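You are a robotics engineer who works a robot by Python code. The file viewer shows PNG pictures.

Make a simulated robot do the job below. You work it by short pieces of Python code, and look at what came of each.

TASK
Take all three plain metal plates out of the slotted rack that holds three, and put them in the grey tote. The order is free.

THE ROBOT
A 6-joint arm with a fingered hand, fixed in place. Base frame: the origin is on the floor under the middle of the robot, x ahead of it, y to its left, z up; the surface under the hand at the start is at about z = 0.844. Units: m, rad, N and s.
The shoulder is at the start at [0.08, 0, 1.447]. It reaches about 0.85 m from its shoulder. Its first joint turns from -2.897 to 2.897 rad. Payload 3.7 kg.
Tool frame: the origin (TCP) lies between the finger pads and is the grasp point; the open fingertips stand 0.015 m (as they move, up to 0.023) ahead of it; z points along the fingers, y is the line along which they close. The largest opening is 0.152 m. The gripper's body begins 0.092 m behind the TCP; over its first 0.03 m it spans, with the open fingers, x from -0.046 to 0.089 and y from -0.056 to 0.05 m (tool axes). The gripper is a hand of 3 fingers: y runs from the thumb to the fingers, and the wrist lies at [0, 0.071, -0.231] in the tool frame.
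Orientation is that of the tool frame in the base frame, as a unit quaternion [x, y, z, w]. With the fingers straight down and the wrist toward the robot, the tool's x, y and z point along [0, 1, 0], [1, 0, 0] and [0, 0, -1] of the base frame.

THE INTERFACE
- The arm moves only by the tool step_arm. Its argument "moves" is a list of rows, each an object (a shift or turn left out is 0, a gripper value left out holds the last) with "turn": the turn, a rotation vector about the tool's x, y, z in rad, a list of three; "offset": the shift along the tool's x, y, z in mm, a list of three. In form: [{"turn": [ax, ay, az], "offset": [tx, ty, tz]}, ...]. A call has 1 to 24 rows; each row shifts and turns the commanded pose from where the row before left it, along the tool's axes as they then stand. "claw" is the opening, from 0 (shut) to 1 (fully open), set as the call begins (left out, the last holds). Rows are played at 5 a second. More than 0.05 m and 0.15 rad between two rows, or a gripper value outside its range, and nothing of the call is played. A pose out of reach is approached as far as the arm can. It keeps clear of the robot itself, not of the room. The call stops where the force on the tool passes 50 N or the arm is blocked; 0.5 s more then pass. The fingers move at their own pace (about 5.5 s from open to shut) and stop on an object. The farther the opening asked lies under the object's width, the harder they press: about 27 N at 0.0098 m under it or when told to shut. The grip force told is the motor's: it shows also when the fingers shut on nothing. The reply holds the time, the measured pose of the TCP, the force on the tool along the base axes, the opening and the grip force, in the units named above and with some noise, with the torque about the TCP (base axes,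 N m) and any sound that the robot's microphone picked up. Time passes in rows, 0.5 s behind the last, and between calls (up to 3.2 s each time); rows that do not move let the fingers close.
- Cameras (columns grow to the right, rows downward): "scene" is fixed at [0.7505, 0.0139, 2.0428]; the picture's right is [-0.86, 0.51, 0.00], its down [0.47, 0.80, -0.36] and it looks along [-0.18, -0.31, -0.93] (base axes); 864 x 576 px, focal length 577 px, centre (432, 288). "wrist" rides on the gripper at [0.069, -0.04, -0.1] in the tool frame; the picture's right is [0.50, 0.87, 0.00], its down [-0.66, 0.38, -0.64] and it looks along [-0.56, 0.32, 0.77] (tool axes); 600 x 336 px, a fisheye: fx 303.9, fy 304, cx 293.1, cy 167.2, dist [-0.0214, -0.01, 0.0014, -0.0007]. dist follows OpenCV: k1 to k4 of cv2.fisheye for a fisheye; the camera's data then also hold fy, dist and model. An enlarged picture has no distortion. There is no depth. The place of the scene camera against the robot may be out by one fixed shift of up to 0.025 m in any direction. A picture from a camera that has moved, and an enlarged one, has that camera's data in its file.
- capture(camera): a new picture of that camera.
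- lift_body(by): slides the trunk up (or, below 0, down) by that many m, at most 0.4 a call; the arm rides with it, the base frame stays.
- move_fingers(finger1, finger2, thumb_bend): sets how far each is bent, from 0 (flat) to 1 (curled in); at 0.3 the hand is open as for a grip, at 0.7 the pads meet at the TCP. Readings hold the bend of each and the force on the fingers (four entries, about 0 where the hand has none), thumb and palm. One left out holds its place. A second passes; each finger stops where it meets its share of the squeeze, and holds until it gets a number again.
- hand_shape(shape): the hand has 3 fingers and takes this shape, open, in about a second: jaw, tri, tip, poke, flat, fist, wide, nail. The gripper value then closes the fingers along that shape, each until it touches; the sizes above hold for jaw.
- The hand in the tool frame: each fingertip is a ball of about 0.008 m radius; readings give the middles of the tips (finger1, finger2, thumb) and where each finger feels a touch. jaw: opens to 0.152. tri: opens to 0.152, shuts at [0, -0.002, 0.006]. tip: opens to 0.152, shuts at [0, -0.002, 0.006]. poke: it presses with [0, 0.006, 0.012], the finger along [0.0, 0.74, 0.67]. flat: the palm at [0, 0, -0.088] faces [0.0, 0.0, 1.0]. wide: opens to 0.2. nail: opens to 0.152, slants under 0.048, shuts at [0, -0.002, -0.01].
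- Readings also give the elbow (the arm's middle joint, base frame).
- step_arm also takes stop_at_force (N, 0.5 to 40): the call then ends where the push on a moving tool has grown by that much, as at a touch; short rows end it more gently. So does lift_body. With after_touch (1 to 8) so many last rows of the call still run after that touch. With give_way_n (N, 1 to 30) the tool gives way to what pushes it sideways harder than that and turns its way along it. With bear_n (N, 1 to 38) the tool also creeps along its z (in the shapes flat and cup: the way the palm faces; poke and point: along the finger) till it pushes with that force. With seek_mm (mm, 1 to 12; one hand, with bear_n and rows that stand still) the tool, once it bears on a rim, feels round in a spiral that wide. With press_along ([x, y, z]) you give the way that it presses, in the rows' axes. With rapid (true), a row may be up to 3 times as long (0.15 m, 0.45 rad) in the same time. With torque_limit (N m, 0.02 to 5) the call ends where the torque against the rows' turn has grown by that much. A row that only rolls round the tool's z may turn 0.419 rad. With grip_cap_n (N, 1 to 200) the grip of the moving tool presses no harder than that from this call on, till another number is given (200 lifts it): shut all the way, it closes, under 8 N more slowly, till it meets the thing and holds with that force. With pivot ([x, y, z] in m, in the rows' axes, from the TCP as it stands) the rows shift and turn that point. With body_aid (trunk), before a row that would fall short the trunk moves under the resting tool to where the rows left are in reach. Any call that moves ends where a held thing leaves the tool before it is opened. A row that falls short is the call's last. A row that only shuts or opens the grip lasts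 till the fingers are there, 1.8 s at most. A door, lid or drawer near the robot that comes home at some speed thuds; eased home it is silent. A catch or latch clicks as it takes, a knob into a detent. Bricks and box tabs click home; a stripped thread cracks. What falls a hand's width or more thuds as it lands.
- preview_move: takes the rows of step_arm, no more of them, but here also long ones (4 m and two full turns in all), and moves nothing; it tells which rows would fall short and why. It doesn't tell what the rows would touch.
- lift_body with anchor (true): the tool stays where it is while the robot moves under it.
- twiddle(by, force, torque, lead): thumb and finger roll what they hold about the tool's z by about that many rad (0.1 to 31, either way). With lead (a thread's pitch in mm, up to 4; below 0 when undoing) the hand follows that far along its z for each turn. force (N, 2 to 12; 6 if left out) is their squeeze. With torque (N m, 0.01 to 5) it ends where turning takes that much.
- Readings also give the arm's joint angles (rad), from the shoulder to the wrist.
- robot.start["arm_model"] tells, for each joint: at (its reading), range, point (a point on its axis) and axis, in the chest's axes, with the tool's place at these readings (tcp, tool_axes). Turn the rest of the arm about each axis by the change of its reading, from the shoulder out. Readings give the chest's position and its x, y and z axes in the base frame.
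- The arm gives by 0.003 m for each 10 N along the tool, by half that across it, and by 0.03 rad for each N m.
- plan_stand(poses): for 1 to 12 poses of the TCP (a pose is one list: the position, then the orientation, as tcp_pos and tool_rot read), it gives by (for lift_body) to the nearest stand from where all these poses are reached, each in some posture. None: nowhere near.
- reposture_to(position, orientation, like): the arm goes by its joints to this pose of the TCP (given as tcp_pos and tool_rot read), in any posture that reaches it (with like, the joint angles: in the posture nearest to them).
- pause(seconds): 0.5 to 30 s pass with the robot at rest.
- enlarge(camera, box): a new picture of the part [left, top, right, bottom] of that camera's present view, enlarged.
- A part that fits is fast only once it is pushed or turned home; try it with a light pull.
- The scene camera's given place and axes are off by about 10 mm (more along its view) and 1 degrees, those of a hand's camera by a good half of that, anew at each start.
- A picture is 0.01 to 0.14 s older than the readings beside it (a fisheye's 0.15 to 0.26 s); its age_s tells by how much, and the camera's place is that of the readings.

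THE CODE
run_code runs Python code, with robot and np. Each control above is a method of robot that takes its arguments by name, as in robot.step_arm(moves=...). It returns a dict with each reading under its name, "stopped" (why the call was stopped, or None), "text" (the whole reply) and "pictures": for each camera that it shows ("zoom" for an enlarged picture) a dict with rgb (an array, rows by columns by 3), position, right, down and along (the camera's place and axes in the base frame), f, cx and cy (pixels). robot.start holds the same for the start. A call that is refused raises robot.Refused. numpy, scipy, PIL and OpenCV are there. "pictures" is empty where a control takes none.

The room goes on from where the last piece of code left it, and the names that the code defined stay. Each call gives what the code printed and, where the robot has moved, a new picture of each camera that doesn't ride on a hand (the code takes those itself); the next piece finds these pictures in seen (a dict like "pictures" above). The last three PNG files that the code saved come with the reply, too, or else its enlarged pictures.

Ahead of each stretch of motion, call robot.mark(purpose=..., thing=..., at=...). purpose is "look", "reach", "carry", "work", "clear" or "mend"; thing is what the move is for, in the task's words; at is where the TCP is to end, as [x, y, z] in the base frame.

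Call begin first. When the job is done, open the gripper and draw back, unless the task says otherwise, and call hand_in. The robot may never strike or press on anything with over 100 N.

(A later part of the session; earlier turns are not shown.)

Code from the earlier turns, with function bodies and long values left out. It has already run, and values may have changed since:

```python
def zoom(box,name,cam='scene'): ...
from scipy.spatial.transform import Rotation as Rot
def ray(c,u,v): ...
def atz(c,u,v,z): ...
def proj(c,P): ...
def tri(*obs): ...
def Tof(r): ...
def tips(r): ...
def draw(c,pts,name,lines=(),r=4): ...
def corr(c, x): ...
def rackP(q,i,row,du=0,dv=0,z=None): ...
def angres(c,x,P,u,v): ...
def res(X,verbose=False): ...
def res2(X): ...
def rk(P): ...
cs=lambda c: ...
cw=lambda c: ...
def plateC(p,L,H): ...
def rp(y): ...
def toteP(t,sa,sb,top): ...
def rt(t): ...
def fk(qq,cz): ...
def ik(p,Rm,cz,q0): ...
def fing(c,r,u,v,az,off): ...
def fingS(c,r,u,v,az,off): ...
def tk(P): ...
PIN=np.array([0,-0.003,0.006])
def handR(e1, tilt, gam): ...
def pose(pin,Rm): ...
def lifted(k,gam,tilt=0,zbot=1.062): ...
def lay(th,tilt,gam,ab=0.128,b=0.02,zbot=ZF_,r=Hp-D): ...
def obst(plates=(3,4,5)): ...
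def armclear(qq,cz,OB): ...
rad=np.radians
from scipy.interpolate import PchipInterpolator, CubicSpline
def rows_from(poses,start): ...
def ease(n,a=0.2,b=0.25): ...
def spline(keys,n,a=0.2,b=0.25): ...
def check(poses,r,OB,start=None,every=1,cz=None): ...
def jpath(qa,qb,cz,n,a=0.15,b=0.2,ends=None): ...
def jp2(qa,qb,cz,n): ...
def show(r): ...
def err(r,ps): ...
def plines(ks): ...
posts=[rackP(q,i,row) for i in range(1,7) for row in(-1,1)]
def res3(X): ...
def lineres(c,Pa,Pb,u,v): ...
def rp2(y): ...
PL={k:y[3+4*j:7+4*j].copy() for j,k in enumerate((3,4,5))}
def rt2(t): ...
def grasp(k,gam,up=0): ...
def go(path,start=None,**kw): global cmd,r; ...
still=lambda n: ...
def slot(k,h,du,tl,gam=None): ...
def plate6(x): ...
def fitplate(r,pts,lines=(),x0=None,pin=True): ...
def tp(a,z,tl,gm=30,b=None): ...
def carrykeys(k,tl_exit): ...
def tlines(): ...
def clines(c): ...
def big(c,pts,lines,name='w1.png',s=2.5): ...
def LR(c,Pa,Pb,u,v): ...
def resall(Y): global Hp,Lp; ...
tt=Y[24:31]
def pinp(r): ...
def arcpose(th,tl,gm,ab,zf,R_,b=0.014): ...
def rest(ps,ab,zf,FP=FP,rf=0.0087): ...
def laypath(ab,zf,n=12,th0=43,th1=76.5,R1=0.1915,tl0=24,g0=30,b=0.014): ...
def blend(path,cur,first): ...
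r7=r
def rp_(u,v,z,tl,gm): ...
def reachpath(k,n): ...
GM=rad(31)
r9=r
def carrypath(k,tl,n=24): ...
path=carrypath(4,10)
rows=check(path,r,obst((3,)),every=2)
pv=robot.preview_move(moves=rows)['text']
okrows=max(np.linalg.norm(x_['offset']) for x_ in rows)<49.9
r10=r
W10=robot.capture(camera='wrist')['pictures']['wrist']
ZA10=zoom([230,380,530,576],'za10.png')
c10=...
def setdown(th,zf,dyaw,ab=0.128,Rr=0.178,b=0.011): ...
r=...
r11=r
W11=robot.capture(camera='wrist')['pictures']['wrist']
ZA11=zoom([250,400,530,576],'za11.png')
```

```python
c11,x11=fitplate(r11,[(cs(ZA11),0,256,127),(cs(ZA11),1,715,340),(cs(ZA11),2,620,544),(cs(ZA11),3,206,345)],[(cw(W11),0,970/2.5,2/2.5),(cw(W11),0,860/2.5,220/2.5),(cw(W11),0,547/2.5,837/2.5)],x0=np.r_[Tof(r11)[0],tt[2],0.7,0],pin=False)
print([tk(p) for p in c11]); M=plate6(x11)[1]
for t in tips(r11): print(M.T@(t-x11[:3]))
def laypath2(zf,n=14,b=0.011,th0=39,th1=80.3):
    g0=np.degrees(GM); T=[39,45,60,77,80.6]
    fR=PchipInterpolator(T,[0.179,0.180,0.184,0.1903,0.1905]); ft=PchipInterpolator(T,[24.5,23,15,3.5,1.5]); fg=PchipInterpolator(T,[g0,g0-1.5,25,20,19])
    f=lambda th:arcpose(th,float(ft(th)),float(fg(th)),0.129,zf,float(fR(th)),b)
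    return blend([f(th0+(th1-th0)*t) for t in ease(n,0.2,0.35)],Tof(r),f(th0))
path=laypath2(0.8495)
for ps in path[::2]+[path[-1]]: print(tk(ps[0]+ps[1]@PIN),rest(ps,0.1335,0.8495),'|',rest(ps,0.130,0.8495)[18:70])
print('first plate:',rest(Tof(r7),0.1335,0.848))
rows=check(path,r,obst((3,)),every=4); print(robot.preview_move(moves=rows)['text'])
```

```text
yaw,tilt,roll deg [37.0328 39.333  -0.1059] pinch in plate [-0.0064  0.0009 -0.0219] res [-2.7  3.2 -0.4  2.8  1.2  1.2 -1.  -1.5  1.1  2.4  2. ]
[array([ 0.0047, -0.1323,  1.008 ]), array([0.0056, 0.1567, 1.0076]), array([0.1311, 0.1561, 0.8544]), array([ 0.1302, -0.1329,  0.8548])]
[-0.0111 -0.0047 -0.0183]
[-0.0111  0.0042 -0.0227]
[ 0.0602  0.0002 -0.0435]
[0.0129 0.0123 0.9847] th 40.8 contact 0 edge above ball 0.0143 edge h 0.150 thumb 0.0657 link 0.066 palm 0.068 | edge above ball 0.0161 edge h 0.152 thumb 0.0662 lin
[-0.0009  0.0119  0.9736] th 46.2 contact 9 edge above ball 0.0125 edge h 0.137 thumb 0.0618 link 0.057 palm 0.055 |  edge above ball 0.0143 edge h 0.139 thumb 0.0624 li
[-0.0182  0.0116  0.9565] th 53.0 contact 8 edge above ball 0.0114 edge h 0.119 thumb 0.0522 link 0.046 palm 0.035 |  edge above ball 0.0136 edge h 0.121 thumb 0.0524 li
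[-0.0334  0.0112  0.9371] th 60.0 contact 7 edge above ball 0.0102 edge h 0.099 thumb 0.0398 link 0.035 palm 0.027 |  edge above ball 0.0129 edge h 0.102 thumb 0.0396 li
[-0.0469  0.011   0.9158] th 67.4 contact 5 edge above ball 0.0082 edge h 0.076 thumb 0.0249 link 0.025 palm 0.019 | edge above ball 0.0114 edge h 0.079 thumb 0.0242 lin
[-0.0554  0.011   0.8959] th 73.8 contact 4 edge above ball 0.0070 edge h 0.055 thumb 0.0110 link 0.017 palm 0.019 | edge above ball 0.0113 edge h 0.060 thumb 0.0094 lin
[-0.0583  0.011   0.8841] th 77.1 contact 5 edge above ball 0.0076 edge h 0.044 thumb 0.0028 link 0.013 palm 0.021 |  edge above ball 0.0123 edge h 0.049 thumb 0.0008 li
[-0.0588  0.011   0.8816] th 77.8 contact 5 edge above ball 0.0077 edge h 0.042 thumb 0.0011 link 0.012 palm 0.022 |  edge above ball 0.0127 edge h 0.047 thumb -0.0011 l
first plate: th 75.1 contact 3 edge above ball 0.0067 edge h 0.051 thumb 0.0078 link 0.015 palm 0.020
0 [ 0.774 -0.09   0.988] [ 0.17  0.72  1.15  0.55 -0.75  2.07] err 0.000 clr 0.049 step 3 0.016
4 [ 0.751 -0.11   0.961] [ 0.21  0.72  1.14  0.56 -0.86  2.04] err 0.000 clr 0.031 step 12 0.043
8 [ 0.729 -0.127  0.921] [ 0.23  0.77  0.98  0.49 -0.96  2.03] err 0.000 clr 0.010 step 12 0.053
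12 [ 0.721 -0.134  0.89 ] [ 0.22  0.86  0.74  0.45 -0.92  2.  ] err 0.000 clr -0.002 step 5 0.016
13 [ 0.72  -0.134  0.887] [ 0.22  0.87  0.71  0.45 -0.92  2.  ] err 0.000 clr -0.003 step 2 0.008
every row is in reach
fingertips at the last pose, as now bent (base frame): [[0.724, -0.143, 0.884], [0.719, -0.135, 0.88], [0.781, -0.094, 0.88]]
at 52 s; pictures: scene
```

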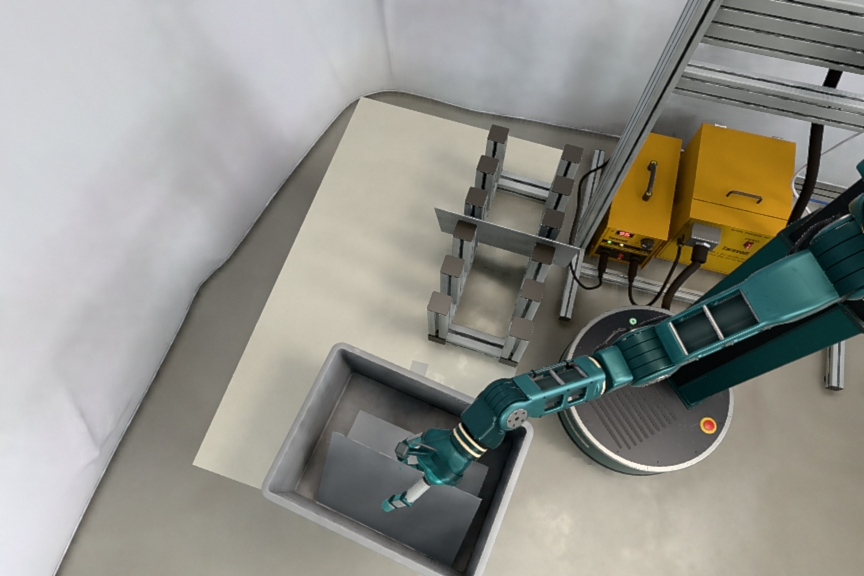

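```python
go(laypath2(0.8495,th1=79.3)); print(pinp(r))
Wa=robot.capture(camera='wrist')['pictures']['wrist']; big(cw(Wa),[],[],'w0.png',1.5)
if r['stopped'] is None and np.linalg.norm(r['contact_force'])<12:
    robot.mark(purpose='clear',thing='second metal plate',at=[float(v) for v in np.array(r['tcp_pos'])+[0,0,0.147]])
    r=robot.move_fingers(finger1=0.58,finger2=0.58); print(r['text'])
r12=r; W12=robot.capture(camera='wrist')['pictures']['wrist']; big(cw(W12),[],tlines(),s=1.5)
ZA12=zoom([250,360,560,576],'za12.png')
```

```text
{'time': 55.6, 'stopped': None, 'tcp_pos': [0.7212, -0.1356, 0.8891], 'tool_rot': [0.881, -0.443, 0.159, 0.056], 'contact_force': [-1.1, -2.6, -2.9], 'wrist_torque': [0.0, 0.01, -0.03], 'width': 0.077, 'grasp_force': 0.1, 'bend': [0.71, 0.72, 0.31], 'finger forces': [0.1, 0.0, 0.0, 0.0, 0.1, 0.1], 'fingertips': [[0.0065, 0.0043, 0.0061], [-0.0024, 0.0021, 0.0053], [0.0002, -0.0884, 0.0053]], 'joint angles': [0.225, 0.866, 0.0, 0.726, 0.461, -0.915, 1.995], 'chest position': [-0.0011, 0.0001, 1.3275]}
pose err mm [ 0.5704 -1.6078 -1.3046] rot [ 0.0029 -0.0017  0.0032]
[-0.0587  0.0094  0.8836]
time: 57.5
tcp_pos: [0.7231, -0.1347, 0.8896]
tool_rot: [0.88, -0.443, 0.161, 0.056]
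contact_force: [-0.1, 0.2, -0.1]
mean force: [-0.63, -0.64, -0.61]
wrist_torque: [-0.01, -0.03, 0.01]
width: 0.0932
grasp_force: 0.1
shape: fingers
bend: [0.57, 0.57, 0.31]
finger forces: [0.0, 0.1, 0.1, 0.1, 0.1, 0.1]
fingertips: [[0.0276, 0.0158, 0.0059], [-0.0281, 0.016, 0.0065], [0.0002, -0.0884, 0.0053]]
joint angles: [0.225, 0.874, 0.0, 0.71, 0.464, -0.902, 1.99]
elbow: [0.3574, -0.0616, 1.137]
trunk travel left (down, up): [-0.688, 0.152]
chest position: [-0.0011, 0.0007, 1.3275]
chest axes: [[1.0, 0.0, -0.0001], [0.0, 1.0, 0.0], [0.0001, 0.0, 1.0]]
za12.png {'f': 1538.6, 'cx': 504.0, 'cy': -192.0, 'rgb': (576, 864, 3)}
at 57 s; pictures: scene, w0.png, w1.png, za12.png
```

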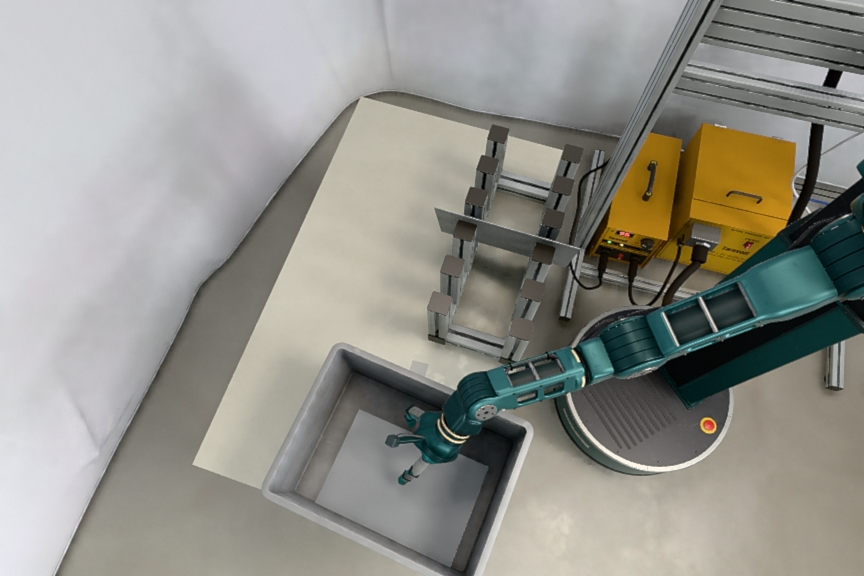

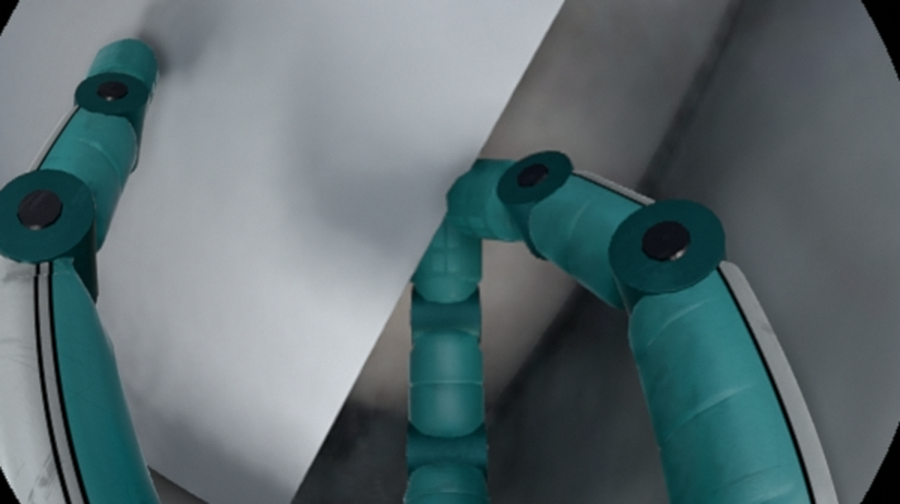

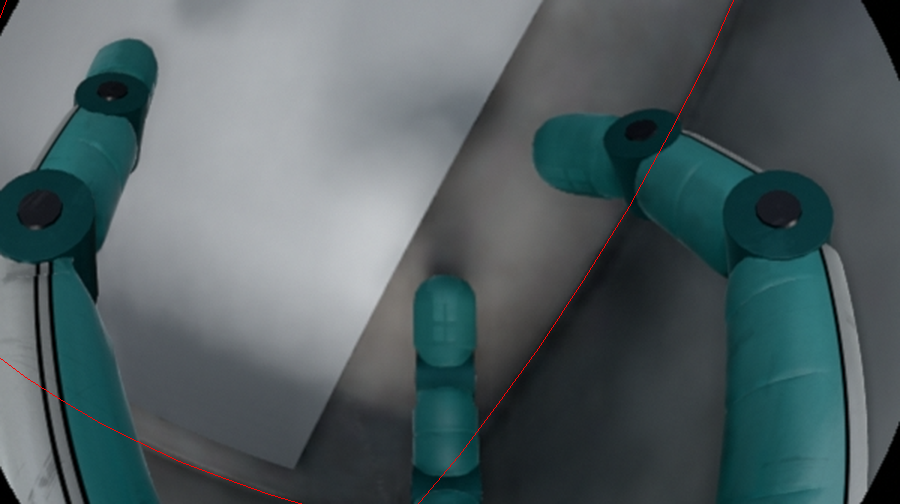

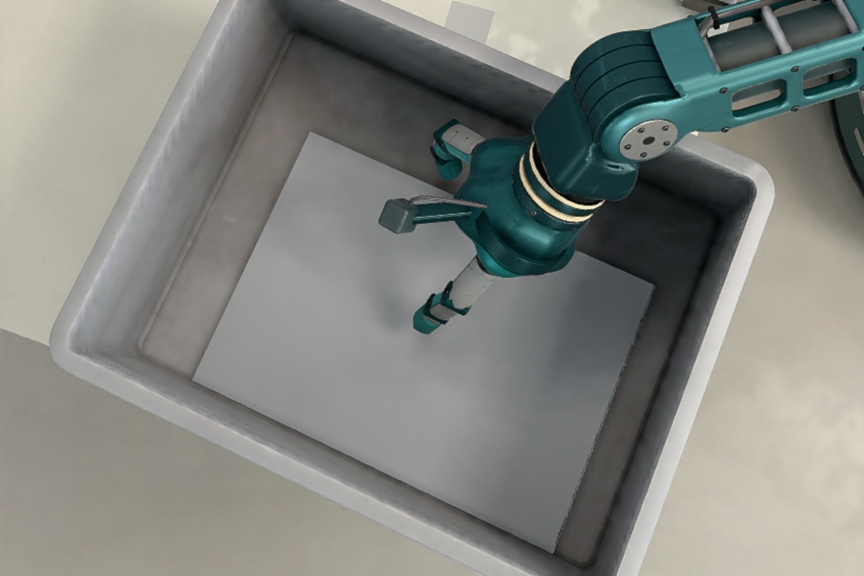

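```python
D=0.018; GM=rad(33); OB=obst((3,))
r=robot.lift_body(by=0.147); show(r)
PL[3][0]+=0.001
path=reachpath(3,21); rows=check(path,r,OB,every=4); print(np.array([rk(p+Rm@PIN) for p,Rm in path])[-9:])
PL[3][0]-=0.001
# check the later carry from that grasp, by the model only
qg,_=ik(*path[-1],r['chest position'][2],np.array(r9['joint angles'])); rsave=r
r={'tcp_pos':path[-1][0],'tool_rot':Rot.from_matrix(path[-1][1]).as_quat(),'joint angles':qg,'chest position':rsave['chest position']}
cp=carrypath(3,12); qq=qg; worst=0; j5=0
for ps in cp:
    qq,e=ik(*ps,rsave['chest position'][2],qq); worst=max(worst,e); j5=min(j5,qq[5])
r=rsave; print('carry err',worst,'joint 5',j5)
pv=robot.preview_move(moves=rows)['text']; print(pv)
if 'would fall short' not in pv and r['stopped'] is None and worst<1e-3:
    robot.mark(purpose='reach',thing='third metal plate',at=[float(v) for v in path[-1][0]])
    go(path,claw=0.3)
r13=r; W13=robot.capture(camera='wrist')['pictures']['wrist']; big(cw(W13),tips(r),plines((3,)))
```

```text
{'time': 59.8, 'stopped': None, 'tcp_pos': [0.7231, -0.1336, 1.0366], 'tool_rot': [0.882, -0.441, 0.16, 0.056], 'contact_force': [0.0, 0.1, -0.5], 'wrist_torque': [-0.01, 0.01, -0.02], 'width': 0.0932, 'grasp_force': 0.0, 'bend': [0.57, 0.57, 0.31], 'finger forces': [0.0, 0.0, 0.1, 0.0, 0.1, 0.0], 'fingertips': [[0.0276, 0.0158, 0.0059], [-0.0281, 0.016, 0.0065], [0.0002, -0.0884, 0.0053]], 'joint angles': [0.223, 0.873, 0.0, 0.709, 0.464, -0.902, 1.99], 'chest position': [-0.0003, -0.0, 1.4755]}
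0 [ 0.72  -0.134  1.044] [ 0.22  0.85  0.78  0.44 -0.95  2.02] err 0.000 clr 0.135 step 8 0.009
4 [ 0.671 -0.161  1.102] [ 0.25  0.71  1.3   0.31 -1.31  2.1 ] err 0.000 clr 0.172 step 22 0.027
8 [ 0.579 -0.23   1.123] [ 0.43  0.53  1.71  0.37 -1.58  1.94] err 0.000 clr 0.157 step 32 0.026
12 [ 0.478 -0.311  1.131] [ 0.71  0.42  1.94  0.5  -1.77  1.71] err 0.000 clr 0.118 step 31 0.023
16 [ 0.4  -0.37  1.11] [ 0.93  0.34  1.96  0.55 -1.82  1.47] err 0.000 clr 0.111 step 16 0.002
20 [ 0.392 -0.378  1.064] [ 0.96  0.28  1.86  0.55 -1.7   1.37] err 0.000 clr 0.084 step 5 0.000
[[ 0.3317 -0.0111  1.1258]
 [ 0.302  -0.0086  1.1259]
 [ 0.2691 -0.0054  1.1227]
 [ 0.2443 -0.0033  1.1164]
 [ 0.2336 -0.0031  1.1044]
 [ 0.2284 -0.0031  1.0856]
 [ 0.225  -0.0031  1.0727]
 [ 0.2229 -0.0031  1.0638]
 [ 0.222  -0.0031  1.0588]]
carry err 2.7143452874248177e-08 joint 5 -1.9616893822859316
every row is in reach
fingertips at the last pose, as now bent (base frame): [[0.399, -0.407, 1.078], [0.362, -0.377, 1.048], [0.455, -0.323, 1.039]]
{'time': 64.3, 'stopped': None, 'tcp_pos': [0.3903, -0.3782, 1.0635], 'tool_rot': [0.884, -0.353, 0.213, 0.22], 'contact_force': [0.2, 0.1, 0.3], 'wrist_torque': [-0.01, -0.01, 0.02], 'width': 0.044, 'grasp_force': 0.0, 'bend': [0.58, 0.58, 0.59], 'finger forces': [0.1, 0.0, 0.0, 0.1, 0.1, 0.1], 'fingertips': [[0.0275, 0.0172, 0.0073], [-0.0271, 0.0155, 0.0056], [-0.0005, -0.0315, 0.0059]], 'joint angles': [0.965, 0.276, 0.0, 1.862, 0.557, -1.691, 1.36], 'chest position': [-0.0005, -0.0, 1.4755]}
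pose err mm [-1.2905 -0.0907 -0.9417] rot [-0.0003  0.004  -0.0012]
at 64 s; pictures: scene, w1.png
```

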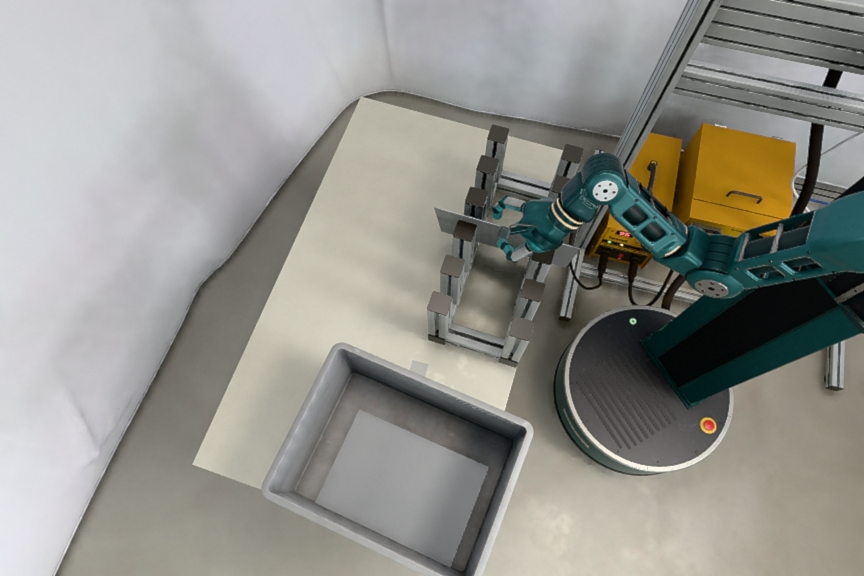

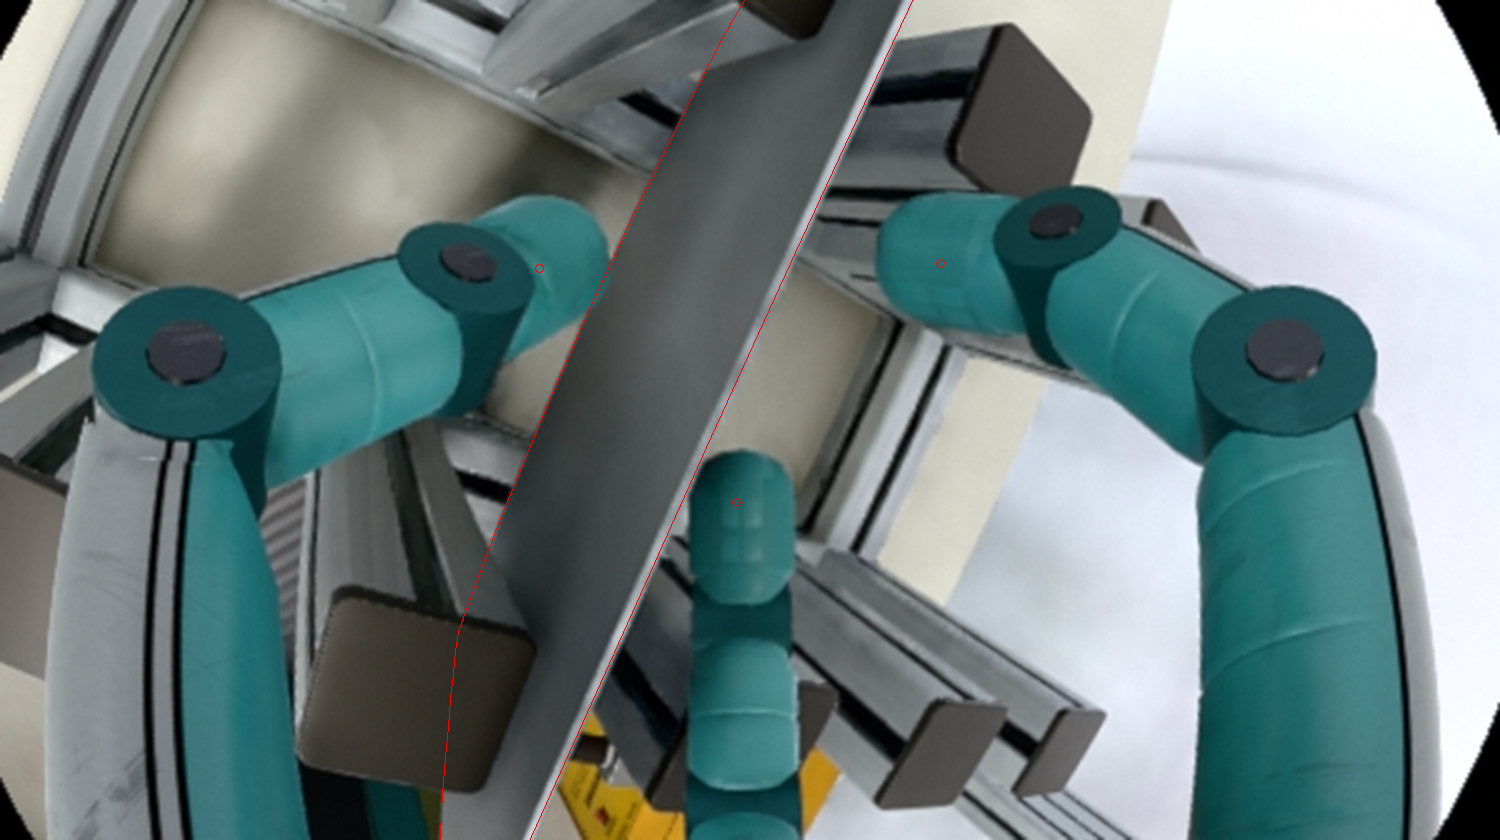

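```python
rows=rows_from(carrypath(3,12),Tof(r)); pv=robot.preview_move(moves=rows)['text']; print(pv)
mxs=max(np.linalg.norm(x_['offset']) for x_ in rows); print(mxs,np.array([rk(p+Rm@PIN) for p,Rm in carrypath(3,12)])[:9])
if 'would fall short' not in pv and mxs<49:
    r=robot.step_arm(moves=still(1),claw=0); show(r)
    if r['grasp_force']>20 and r['finger forces'][4]>15:
        robot.mark(purpose='carry',thing='third metal plate',at=[float(v) for v in tp(-0.058,0.886,2,19,b=0.011)[0]])
        go(carrypath(3,12)); print(pinp(r))
r14=r; W14=robot.capture(camera='wrist')['pictures']['wrist']; big(cw(W14),[],tlines())
ZA14=zoom([230,380,530,576],'za14.png')
```

```text
every row is in reach
fingertips at the last pose, as now bent (base frame): [[0.822, -0.092, 1.185], [0.804, -0.049, 1.158], [0.847, -0.044, 1.189]]
41.125360223106455 [[ 0.22   -0.0026  1.0666]
 [ 0.2174 -0.003   1.0853]
 [ 0.2122 -0.0031  1.1137]
 [ 0.2034 -0.0031  1.1502]
 [ 0.1895 -0.0031  1.1861]
 [ 0.1851 -0.0031  1.223 ]
 [ 0.2074 -0.0031  1.2456]
 [ 0.2483 -0.0031  1.2509]
 [ 0.2853 -0.0038  1.2508]]
{'time': 67.3, 'stopped': None, 'tcp_pos': [0.3906, -0.3782, 1.0632], 'tool_rot': [0.885, -0.353, 0.213, 0.219], 'contact_force': [0.9, -0.7, -1.0], 'wrist_torque': [-0.02, 0.01, 0.01], 'width': 0.0025, 'grasp_force': 26.8, 'bend': [0.71, 0.71, 0.68], 'finger forces': [0.1, 0.0, 0.0, 0.0, 22.8, 0.0], 'fingertips': [[0.0052, 0.0027, 0.005], [-0.0059, 0.0027, 0.0049], [0.0002, -0.0095, 0.0054]], 'joint angles': [0.965, 0.272, 0.0, 1.868, 0.557, -1.693, 1.361], 'chest position': [0.0004, -0.0005, 1.4744]}
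{'time': 72.7, 'stopped': None, 'tcp_pos': [0.8206, -0.0589, 1.183], 'tool_rot': [0.82, -0.468, 0.327, -0.037], 'contact_force': [-1.1, 0.2, -5.7], 'wrist_torque': [-0.13, 0.17, 0.0], 'width': 0.0025, 'grasp_force': 26.9, 'bend': [0.71, 0.71, 0.68], 'finger forces': [0.0, 0.0, 0.0, 0.1, 24.6, 0.0], 'fingertips': [[0.0052, 0.0027, 0.005], [-0.0059, 0.0027, 0.0049], [0.0002, -0.0095, 0.0054]], 'joint angles': [0.077, 0.935, 0.0, 0.909, 0.384, -0.696, 2.175], 'chest position': [0.0011, -0.0006, 1.4751]}
pose err mm [ 0.7268 -0.4152  1.4582] rot [-0.0087 -0.005  -0.0019]
>> touch: [-, -, [0.0003, -0.004, 0.0049]]
[0.0683 0.0092 1.1794]
za14.png {'f': 1661.7, 'cx': 581.8, 'cy': -253.4, 'rgb': (576, 864, 3)}
at 73 s; pictures: scene, w1.png, za14.png
```

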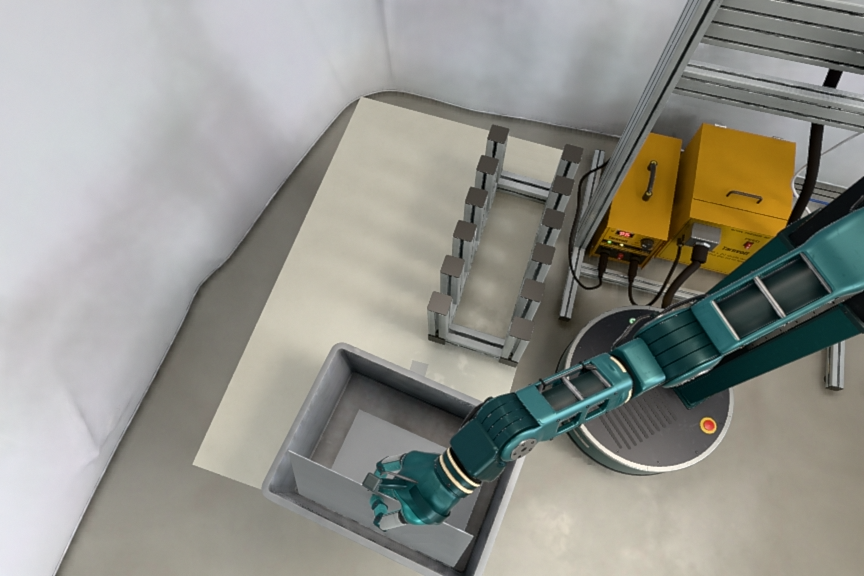

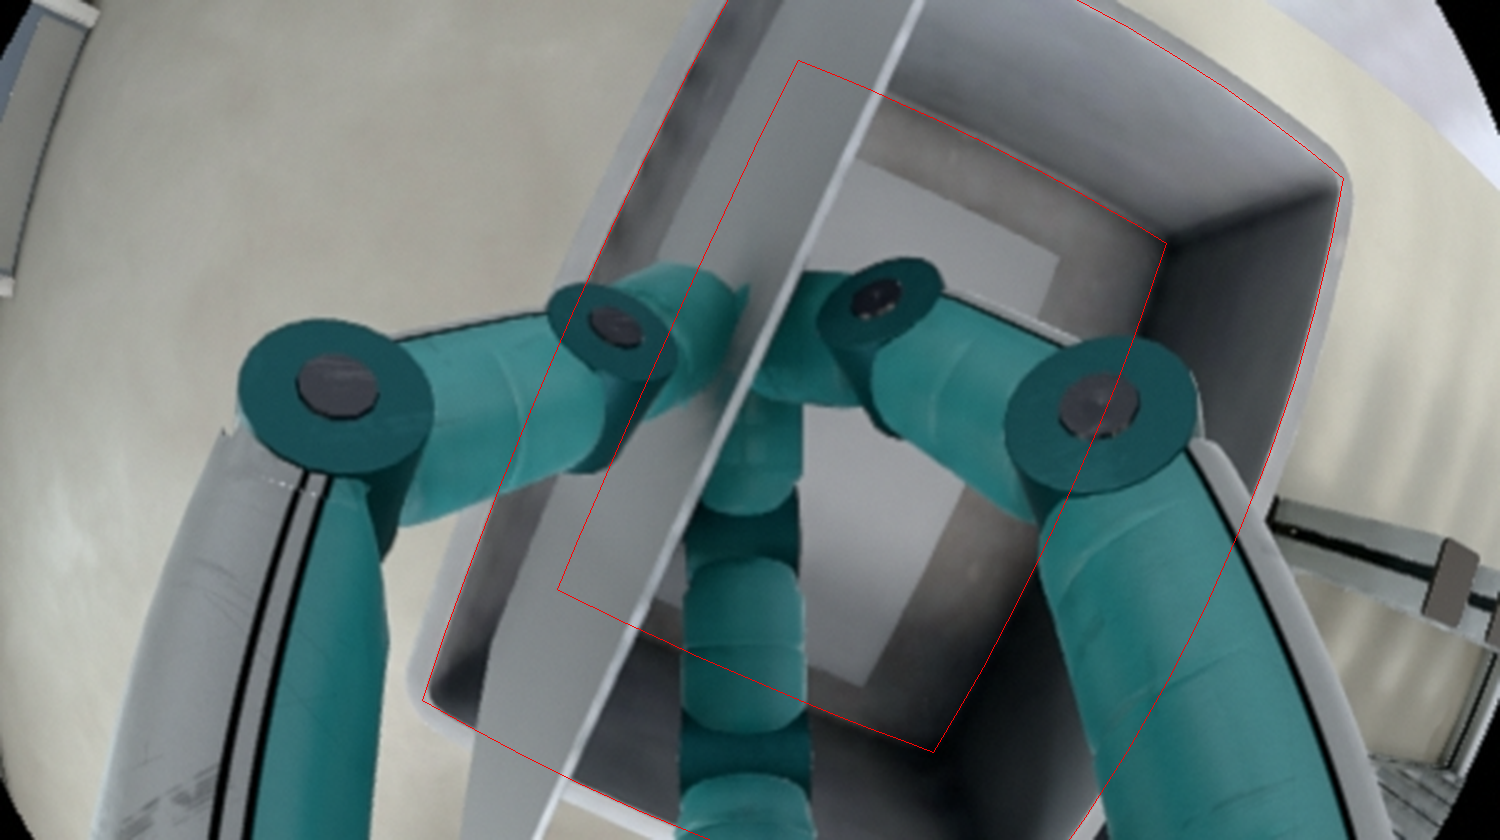

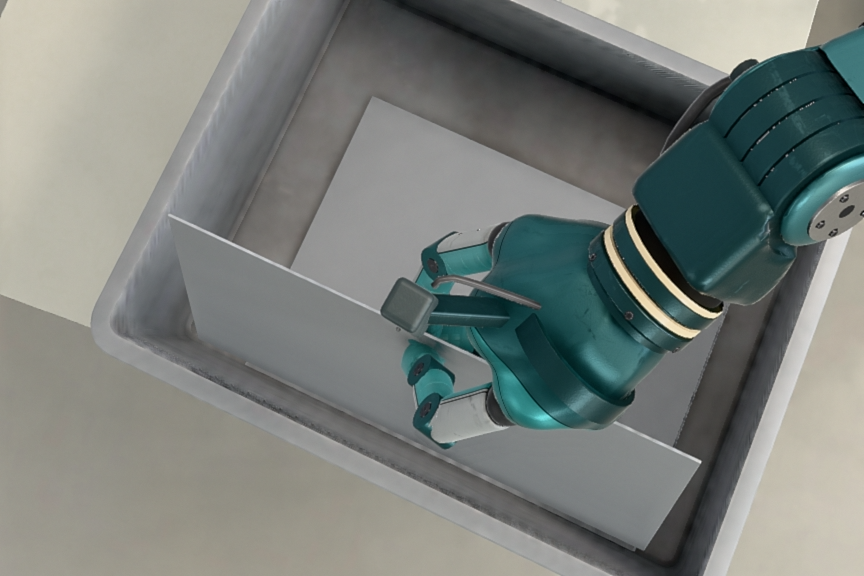

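```python
D=0.019
c14,x14=fitplate(r14,[(cs(ZA14),0,168,214),(cs(ZA14),1,701,462),(cs(ZA14),2,645,551),(cs(ZA14),3,200,338)],[(cw(W14),0,920/2.5,2/2.5),(cw(W14),0,538/2.5,837/2.5),(cw(W14),2,782/2.5,5/2.5),(cw(W14),2,657/2.5,257/2.5),(cw(W14),2,515/2.5,585/2.5)])
print([tk(p) for p in c14],np.degrees(tt[2]))
```

```text
yaw,tilt,roll deg [37.1668 17.234   0.2417] pinch in plate [-0.0014  0.0018 -0.0227] res [ 0.2  0.5 -0.8  0.9  0.3  0.  -0.3 -0.1  0.3  1.5  0.3  0.2 -0.3 -0.7 -0.6]
[array([ 0.0619, -0.1366,  1.2014]), array([0.0614, 0.1524, 1.2025]), array([0.1201, 0.1532, 1.0134]), array([ 0.1206, -0.1358,  1.0122])] 37.13671403396126
at 73 s; pictures: none, as the robot has not moved
```

```python
r=robot.lift_body(by=-0.146); show(r); print(pinp(r))
if r['stopped'] is None and r['contact_force'][2]<-4.5:
    go(setdown(17.2,0.851,0.0,Rr=0.176)); print(pinp(r))
    if r['stopped'] is None and -5<r['contact_force'][2]<8:
        r=robot.move_fingers(thumb_bend=0.3); print(r['text'])
        mf=np.array(r.get('mean force',r['contact_force']))
        if r['stopped'] is None and 1.2<np.linalg.norm(mf)<6:
            go(laypath2(0.851,th1=79.7)); print(pinp(r))
            Wa=robot.capture(camera='wrist')['pictures']['wrist']; big(cw(Wa),[],[],'w0.png',1.5)
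            if r['stopped'] is None and np.linalg.norm(r['contact_force'])<12:
                robot.mark(purpose='clear',thing='third metal plate',at=[float(v) for v in tp(-0.12,1.16,2,19,b=0.03)[0]])
                r=robot.move_fingers(finger1=0.58,finger2=0.58); print(r['text'])
W15=robot.capture(camera='wrist')['pictures']['wrist']; big(cw(W15),[],tlines(),s=1.5)
ZA15=zoom([250,360,560,576],'za15.png')
```

```text
{'time': 75.2, 'stopped': None, 'tcp_pos': [0.8219, -0.0596, 1.0376], 'tool_rot': [0.819, -0.468, 0.33, -0.039], 'contact_force': [-0.7, -0.1, -6.9], 'wrist_torque': [-0.11, 0.18, 0.01], 'width': 0.0025, 'grasp_force': 26.9, 'bend': [0.71, 0.71, 0.68], 'finger forces': [0.0, 0.0, 0.0, 0.1, 24.5, 0.1], 'fingertips': [[0.0052, 0.0027, 0.005], [-0.0059, 0.0027, 0.0049], [0.0002, -0.0095, 0.0054]], 'joint angles': [0.077, 0.934, 0.0, 0.916, 0.386, -0.695, 2.173], 'chest position': [0.002, 0.0002, 1.329]}
[0.0689 0.0079 1.034 ]
{'time': 77.9, 'stopped': None, 'tcp_pos': [0.7783, -0.0876, 0.9911], 'tool_rot': [0.811, -0.474, 0.338, -0.059], 'contact_force': [-1.1, -0.4, -0.8], 'wrist_torque': [0.16, -0.12, -0.07], 'width': 0.0029, 'grasp_force': 27.1, 'bend': [0.71, 0.71, 0.68], 'finger forces': [43.6, 0.0, 0.0, 0.0, 28.4, 0.0], 'fingertips': [[0.0051, 0.0028, 0.0067], [-0.0059, 0.0027, 0.0049], [0.0002, -0.0095, 0.0054]], 'joint angles': [0.147, 0.721, 0.0, 1.141, 0.508, -0.696, 2.084], 'chest position': [-0.0007, 0.0004, 1.3288]}
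pose err mm [-0.8855  0.4433  0.7646] rot [-0.0023 -0.001   0.0063]
>> touch: [[0.0026, -0.0001, 0.0042], -, [-0.0006, -0.0042, 0.0055]]
[0.0174 0.0119 0.9878]
time: 79.2
tcp_pos: [0.7774, -0.0881, 0.9884]
tool_rot: [0.812, -0.472, 0.338, -0.058]
contact_force: [-1.0, -1.3, -2.3]
mean force: [-1.14, -0.52, -1.67]
wrist_torque: [-0.05, 0.0, -0.02]
width: 0.0653
grasp_force: 2.3
shape: fingers
bend: [0.7, 0.7, 0.34]
finger forces: [4.1, 0.1, 0.0, 0.1, 0.1, 0.1]
fingertips: [[0.0064, 0.0041, 0.0072], [-0.0075, 0.0042, 0.0055], [-0.0002, -0.0757, 0.0093]]
touch: [[0.005, -0.0001, 0.006], -, -]
joint angles: [0.147, 0.721, 0.0, 1.14, 0.508, -0.698, 2.079]
elbow: [0.3304, -0.037, 1.0935]
trunk travel left (down, up): [-0.689, 0.151]
chest position: [-0.0006, 0.0005, 1.3287]
chest axes: [[1.0, 0.0001, -0.0001], [-0.0001, 1.0, 0.0002], [0.0001, -0.0002, 1.0]]
{'time': 82.5, 'stopped': None, 'tcp_pos': [0.7196, -0.1341, 0.8914], 'tool_rot': [0.881, -0.442, 0.158, 0.057], 'contact_force': [0.6, -0.2, 0.9], 'wrist_torque': [0.01, 0.01, 0.02], 'width': 0.0772, 'grasp_force': 0.0, 'bend': [0.7, 0.7, 0.31], 'finger forces': [0.0, 0.1, 0.0, 0.0, 0.1, 0.0], 'fingertips': [[0.0064, 0.0041, 0.0072], [-0.0068, 0.0043, 0.0066], [-0.0008, -0.0879, 0.0053]], 'joint angles': [0.223, 0.866, 0.0, 0.733, 0.456, -0.923, 2.004], 'chest position': [-0.0008, 0.0007, 1.3288]}
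pose err mm [-0.846   0.0449  0.7838] rot [ 0.0042 -0.0005  0.0022]
[-0.059   0.0115  0.8859]
time: 83.6
tcp_pos: [0.7197, -0.1342, 0.8913]
tool_rot: [0.881, -0.442, 0.157, 0.057]
contact_force: [-0.6, 0.0, -0.3]
mean force: [-0.23, -0.11, 0.05]
wrist_torque: [0.04, 0.0, 0.02]
width: 0.093
grasp_force: 0.0
shape: fingers
bend: [0.57, 0.57, 0.31]
finger forces: [0.1, 0.0, 0.0, 0.0, 0.1, 0.0]
fingertips: [[0.0279, 0.0164, 0.0071], [-0.0271, 0.0157, 0.0072], [-0.0008, -0.0879, 0.0053]]
joint angles: [0.225, 0.866, 0.0, 0.733, 0.456, -0.923, 2.004]
elbow: [0.3541, -0.063, 1.1358]
trunk travel left (down, up): [-0.689, 0.151]
chest position: [-0.0007, 0.0006, 1.3287]
chest axes: [[1.0, 0.0, 0.0], [0.0, 1.0, 0.0], [0.0, 0.0, 1.0]]
za15.png {'f': 1538.6, 'cx': 504.0, 'cy': -192.0, 'rgb': (576, 864, 3)}
at 84 s; pictures: scene, w0.png, w1.png, za15.png
```

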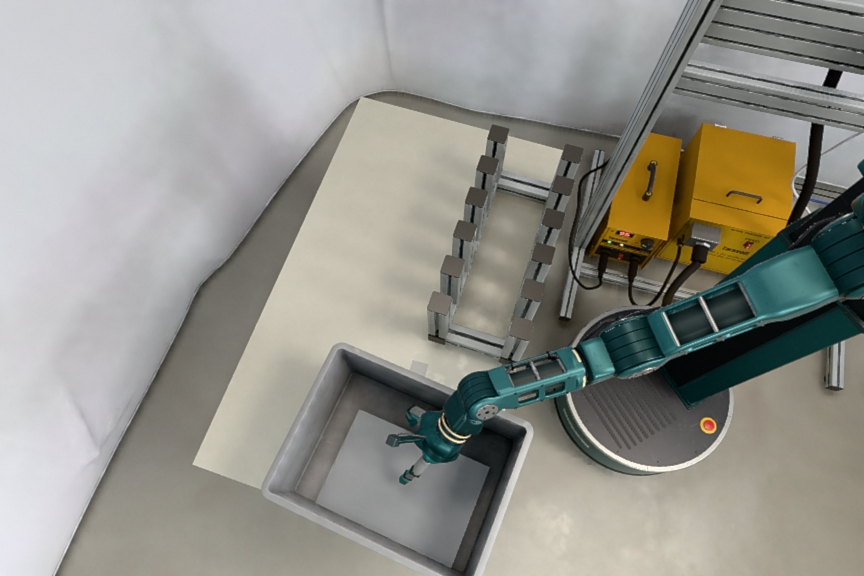

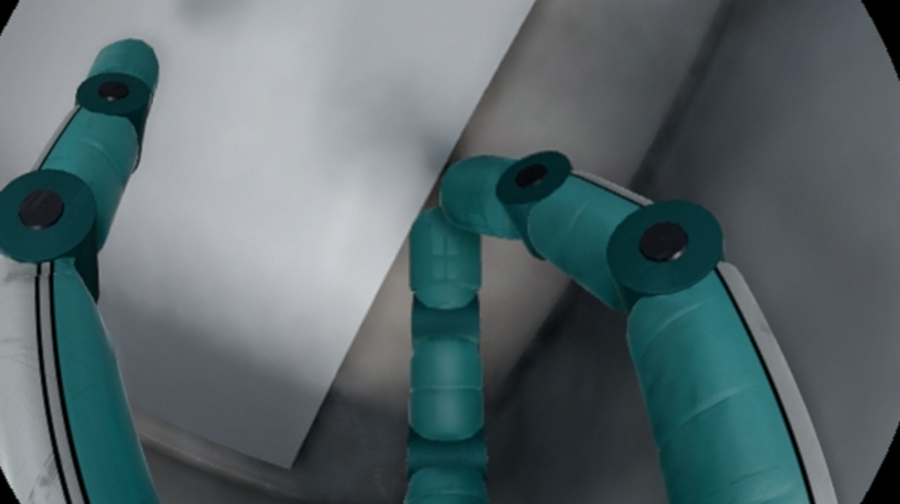

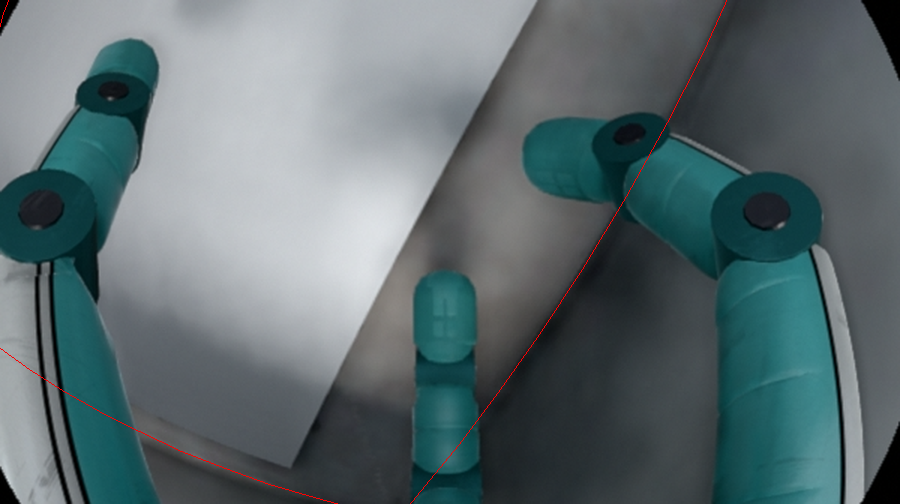

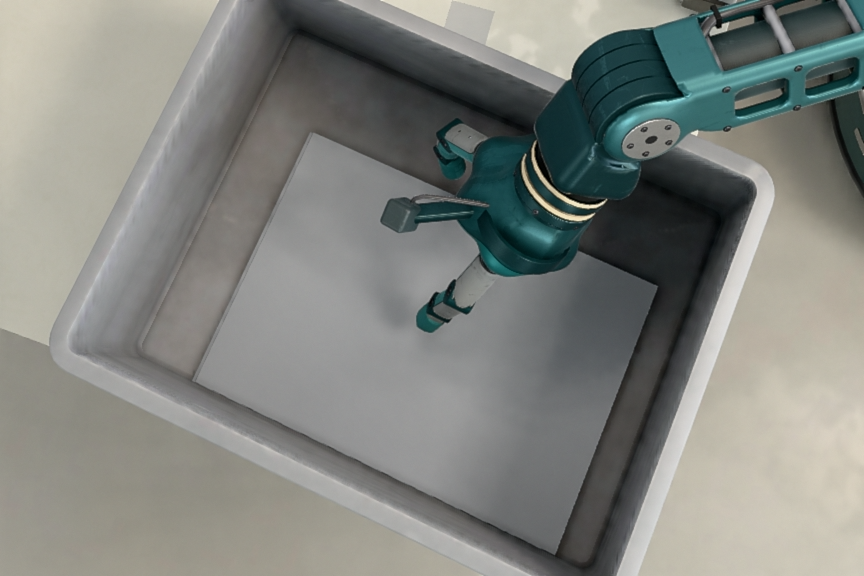

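```python
path=spline([Tof(r),tp(-0.057,1.04,2.2,19,b=0.014),tp(-0.10,1.16,2.2,19,b=0.03)],10,0.25,0.3)
rows=check(path,r,obst(()),every=3); pv=robot.preview_move(moves=rows)['text']; print(pv)
if 'would fall short' not in pv:
    robot.mark(purpose='clear',thing='grey tote',at=[float(v) for v in path[-1][0]])
    go(path,claw=1); print(r['text'])
W16=robot.capture(camera='wrist')['pictures']['wrist']; big(cw(W16),[],tlines(),s=2)
S1=robot.capture(camera='scene')['pictures']['scene']; big(cs(S1),posts,tlines(),'o1.png',1.6)
ZA16=zoom([335,395,395,440],'za16.png')
```

```text
0 [ 0.72  -0.134  0.902] [ 0.23  0.85  0.8   0.44 -0.97  2.03] err 0.000 clr 0.006 step 11 0.000
3 [ 0.72  -0.132  1.001] [ 0.22  0.9   1.07  0.38 -1.27  2.18] err 0.000 clr 0.083 step 37 0.001
6 [ 0.704 -0.135  1.109] [ 0.23  1.02  1.27  0.37 -1.56  2.28] err 0.000 clr 0.127 step 37 0.000
9 [ 0.676 -0.144  1.166] [ 0.27  1.07  1.41  0.4  -1.75  2.33] err 0.000 clr 0.141 step 10 0.000
every row is in reach
fingertips at the last pose, as now bent (base frame): [[0.681, -0.176, 1.168], [0.65, -0.134, 1.15], [0.748, -0.092, 1.164]]
{'time': 86.0, 'stopped': None, 'tcp_pos': [0.6765, -0.1437, 1.1653], 'tool_rot': [0.881, -0.442, 0.158, 0.056], 'contact_force': [0.5, 0.9, -0.1], 'wrist_torque': [0.02, -0.01, 0.01], 'width': 0.1514, 'grasp_force': 0.0, 'bend': [0.3, 0.3, 0.3], 'finger forces': [0.0, 0.1, 0.0, 0.0, 0.0, 0.0], 'fingertips': [[0.0727, 0.0422, 0.0059], [-0.073, 0.0421, 0.0063], [0.0001, -0.0844, 0.0056]], 'joint angles': [0.262, 1.068, 0.0, 1.407, 0.391, -1.744, 2.33], 'chest position': [-0.0006, 0.0007, 1.3287]}
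pose err mm [ 0.68    0.4375 -0.2538] rot [0.0023 0.0029 0.0013]
time: 86.0
tcp_pos: [0.6765, -0.1437, 1.1653]
tool_rot: [0.881, -0.442, 0.158, 0.056]
contact_force: [0.5, 0.9, -0.1]
wrist_torque: [0.02, -0.01, 0.01]
width: 0.1514
grasp_force: 0.0
shape: jaw
bend: [0.3, 0.3, 0.3]
finger forces: [0.0, 0.1, 0.0, 0.0, 0.0, 0.0]
fingertips: [[0.0727, 0.0422, 0.0059], [-0.073, 0.0421, 0.0063], [0.0001, -0.0844, 0.0056]]
joint angles: [0.262, 1.068, 0.0, 1.407, 0.391, -1.744, 2.33]
elbow: [0.3853, -0.0808, 1.1942]
joints allow a turn about the tool's z of: [0.698, -0.698]
trunk travel left (down, up): [-0.689, 0.151]
chest position: [-0.0006, 0.0007, 1.3287]
chest axes: [[1.0, 0.0, -0.0001], [0.0, 1.0, 0.0], [0.0001, 0.0, 1.0]]
za16.png {'f': 7385.1, 'cx': 1289.6, 'cy': -1369.6, 'rgb': (576, 864, 3)}
at 86 s; pictures: scene, w1.png, o1.png, za16.png
```

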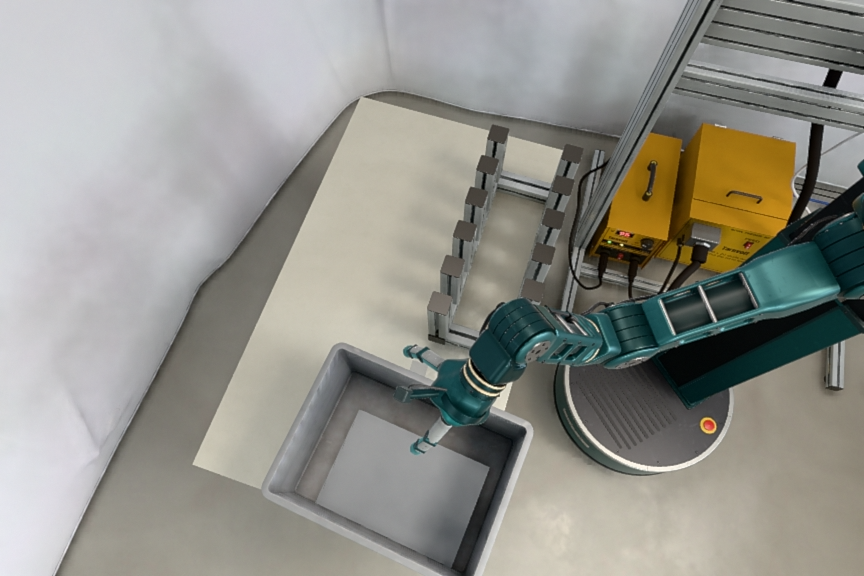

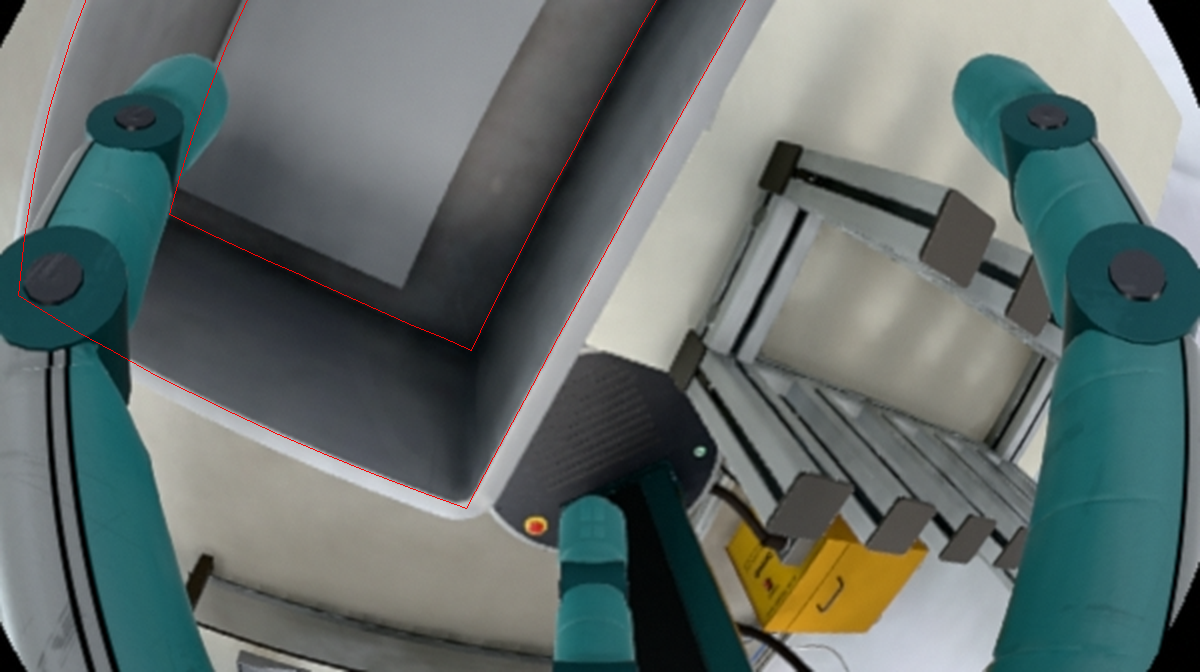

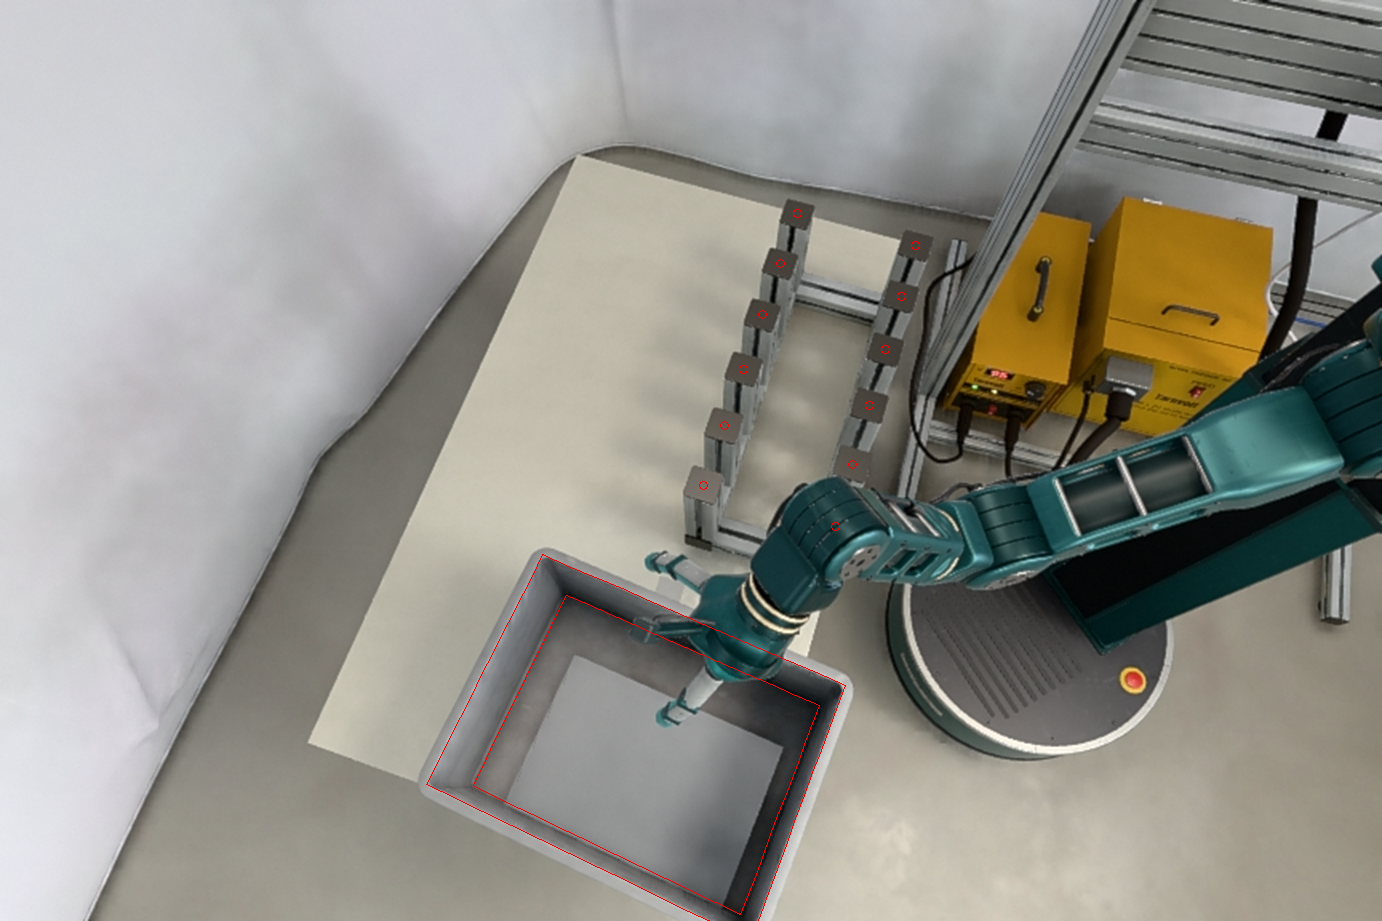

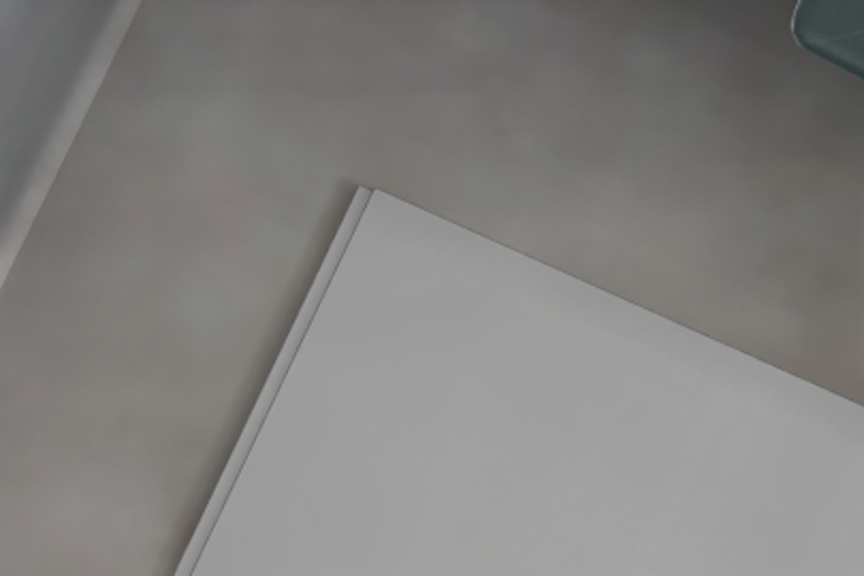

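Request:
hand_in()

```text
Handed in.
```

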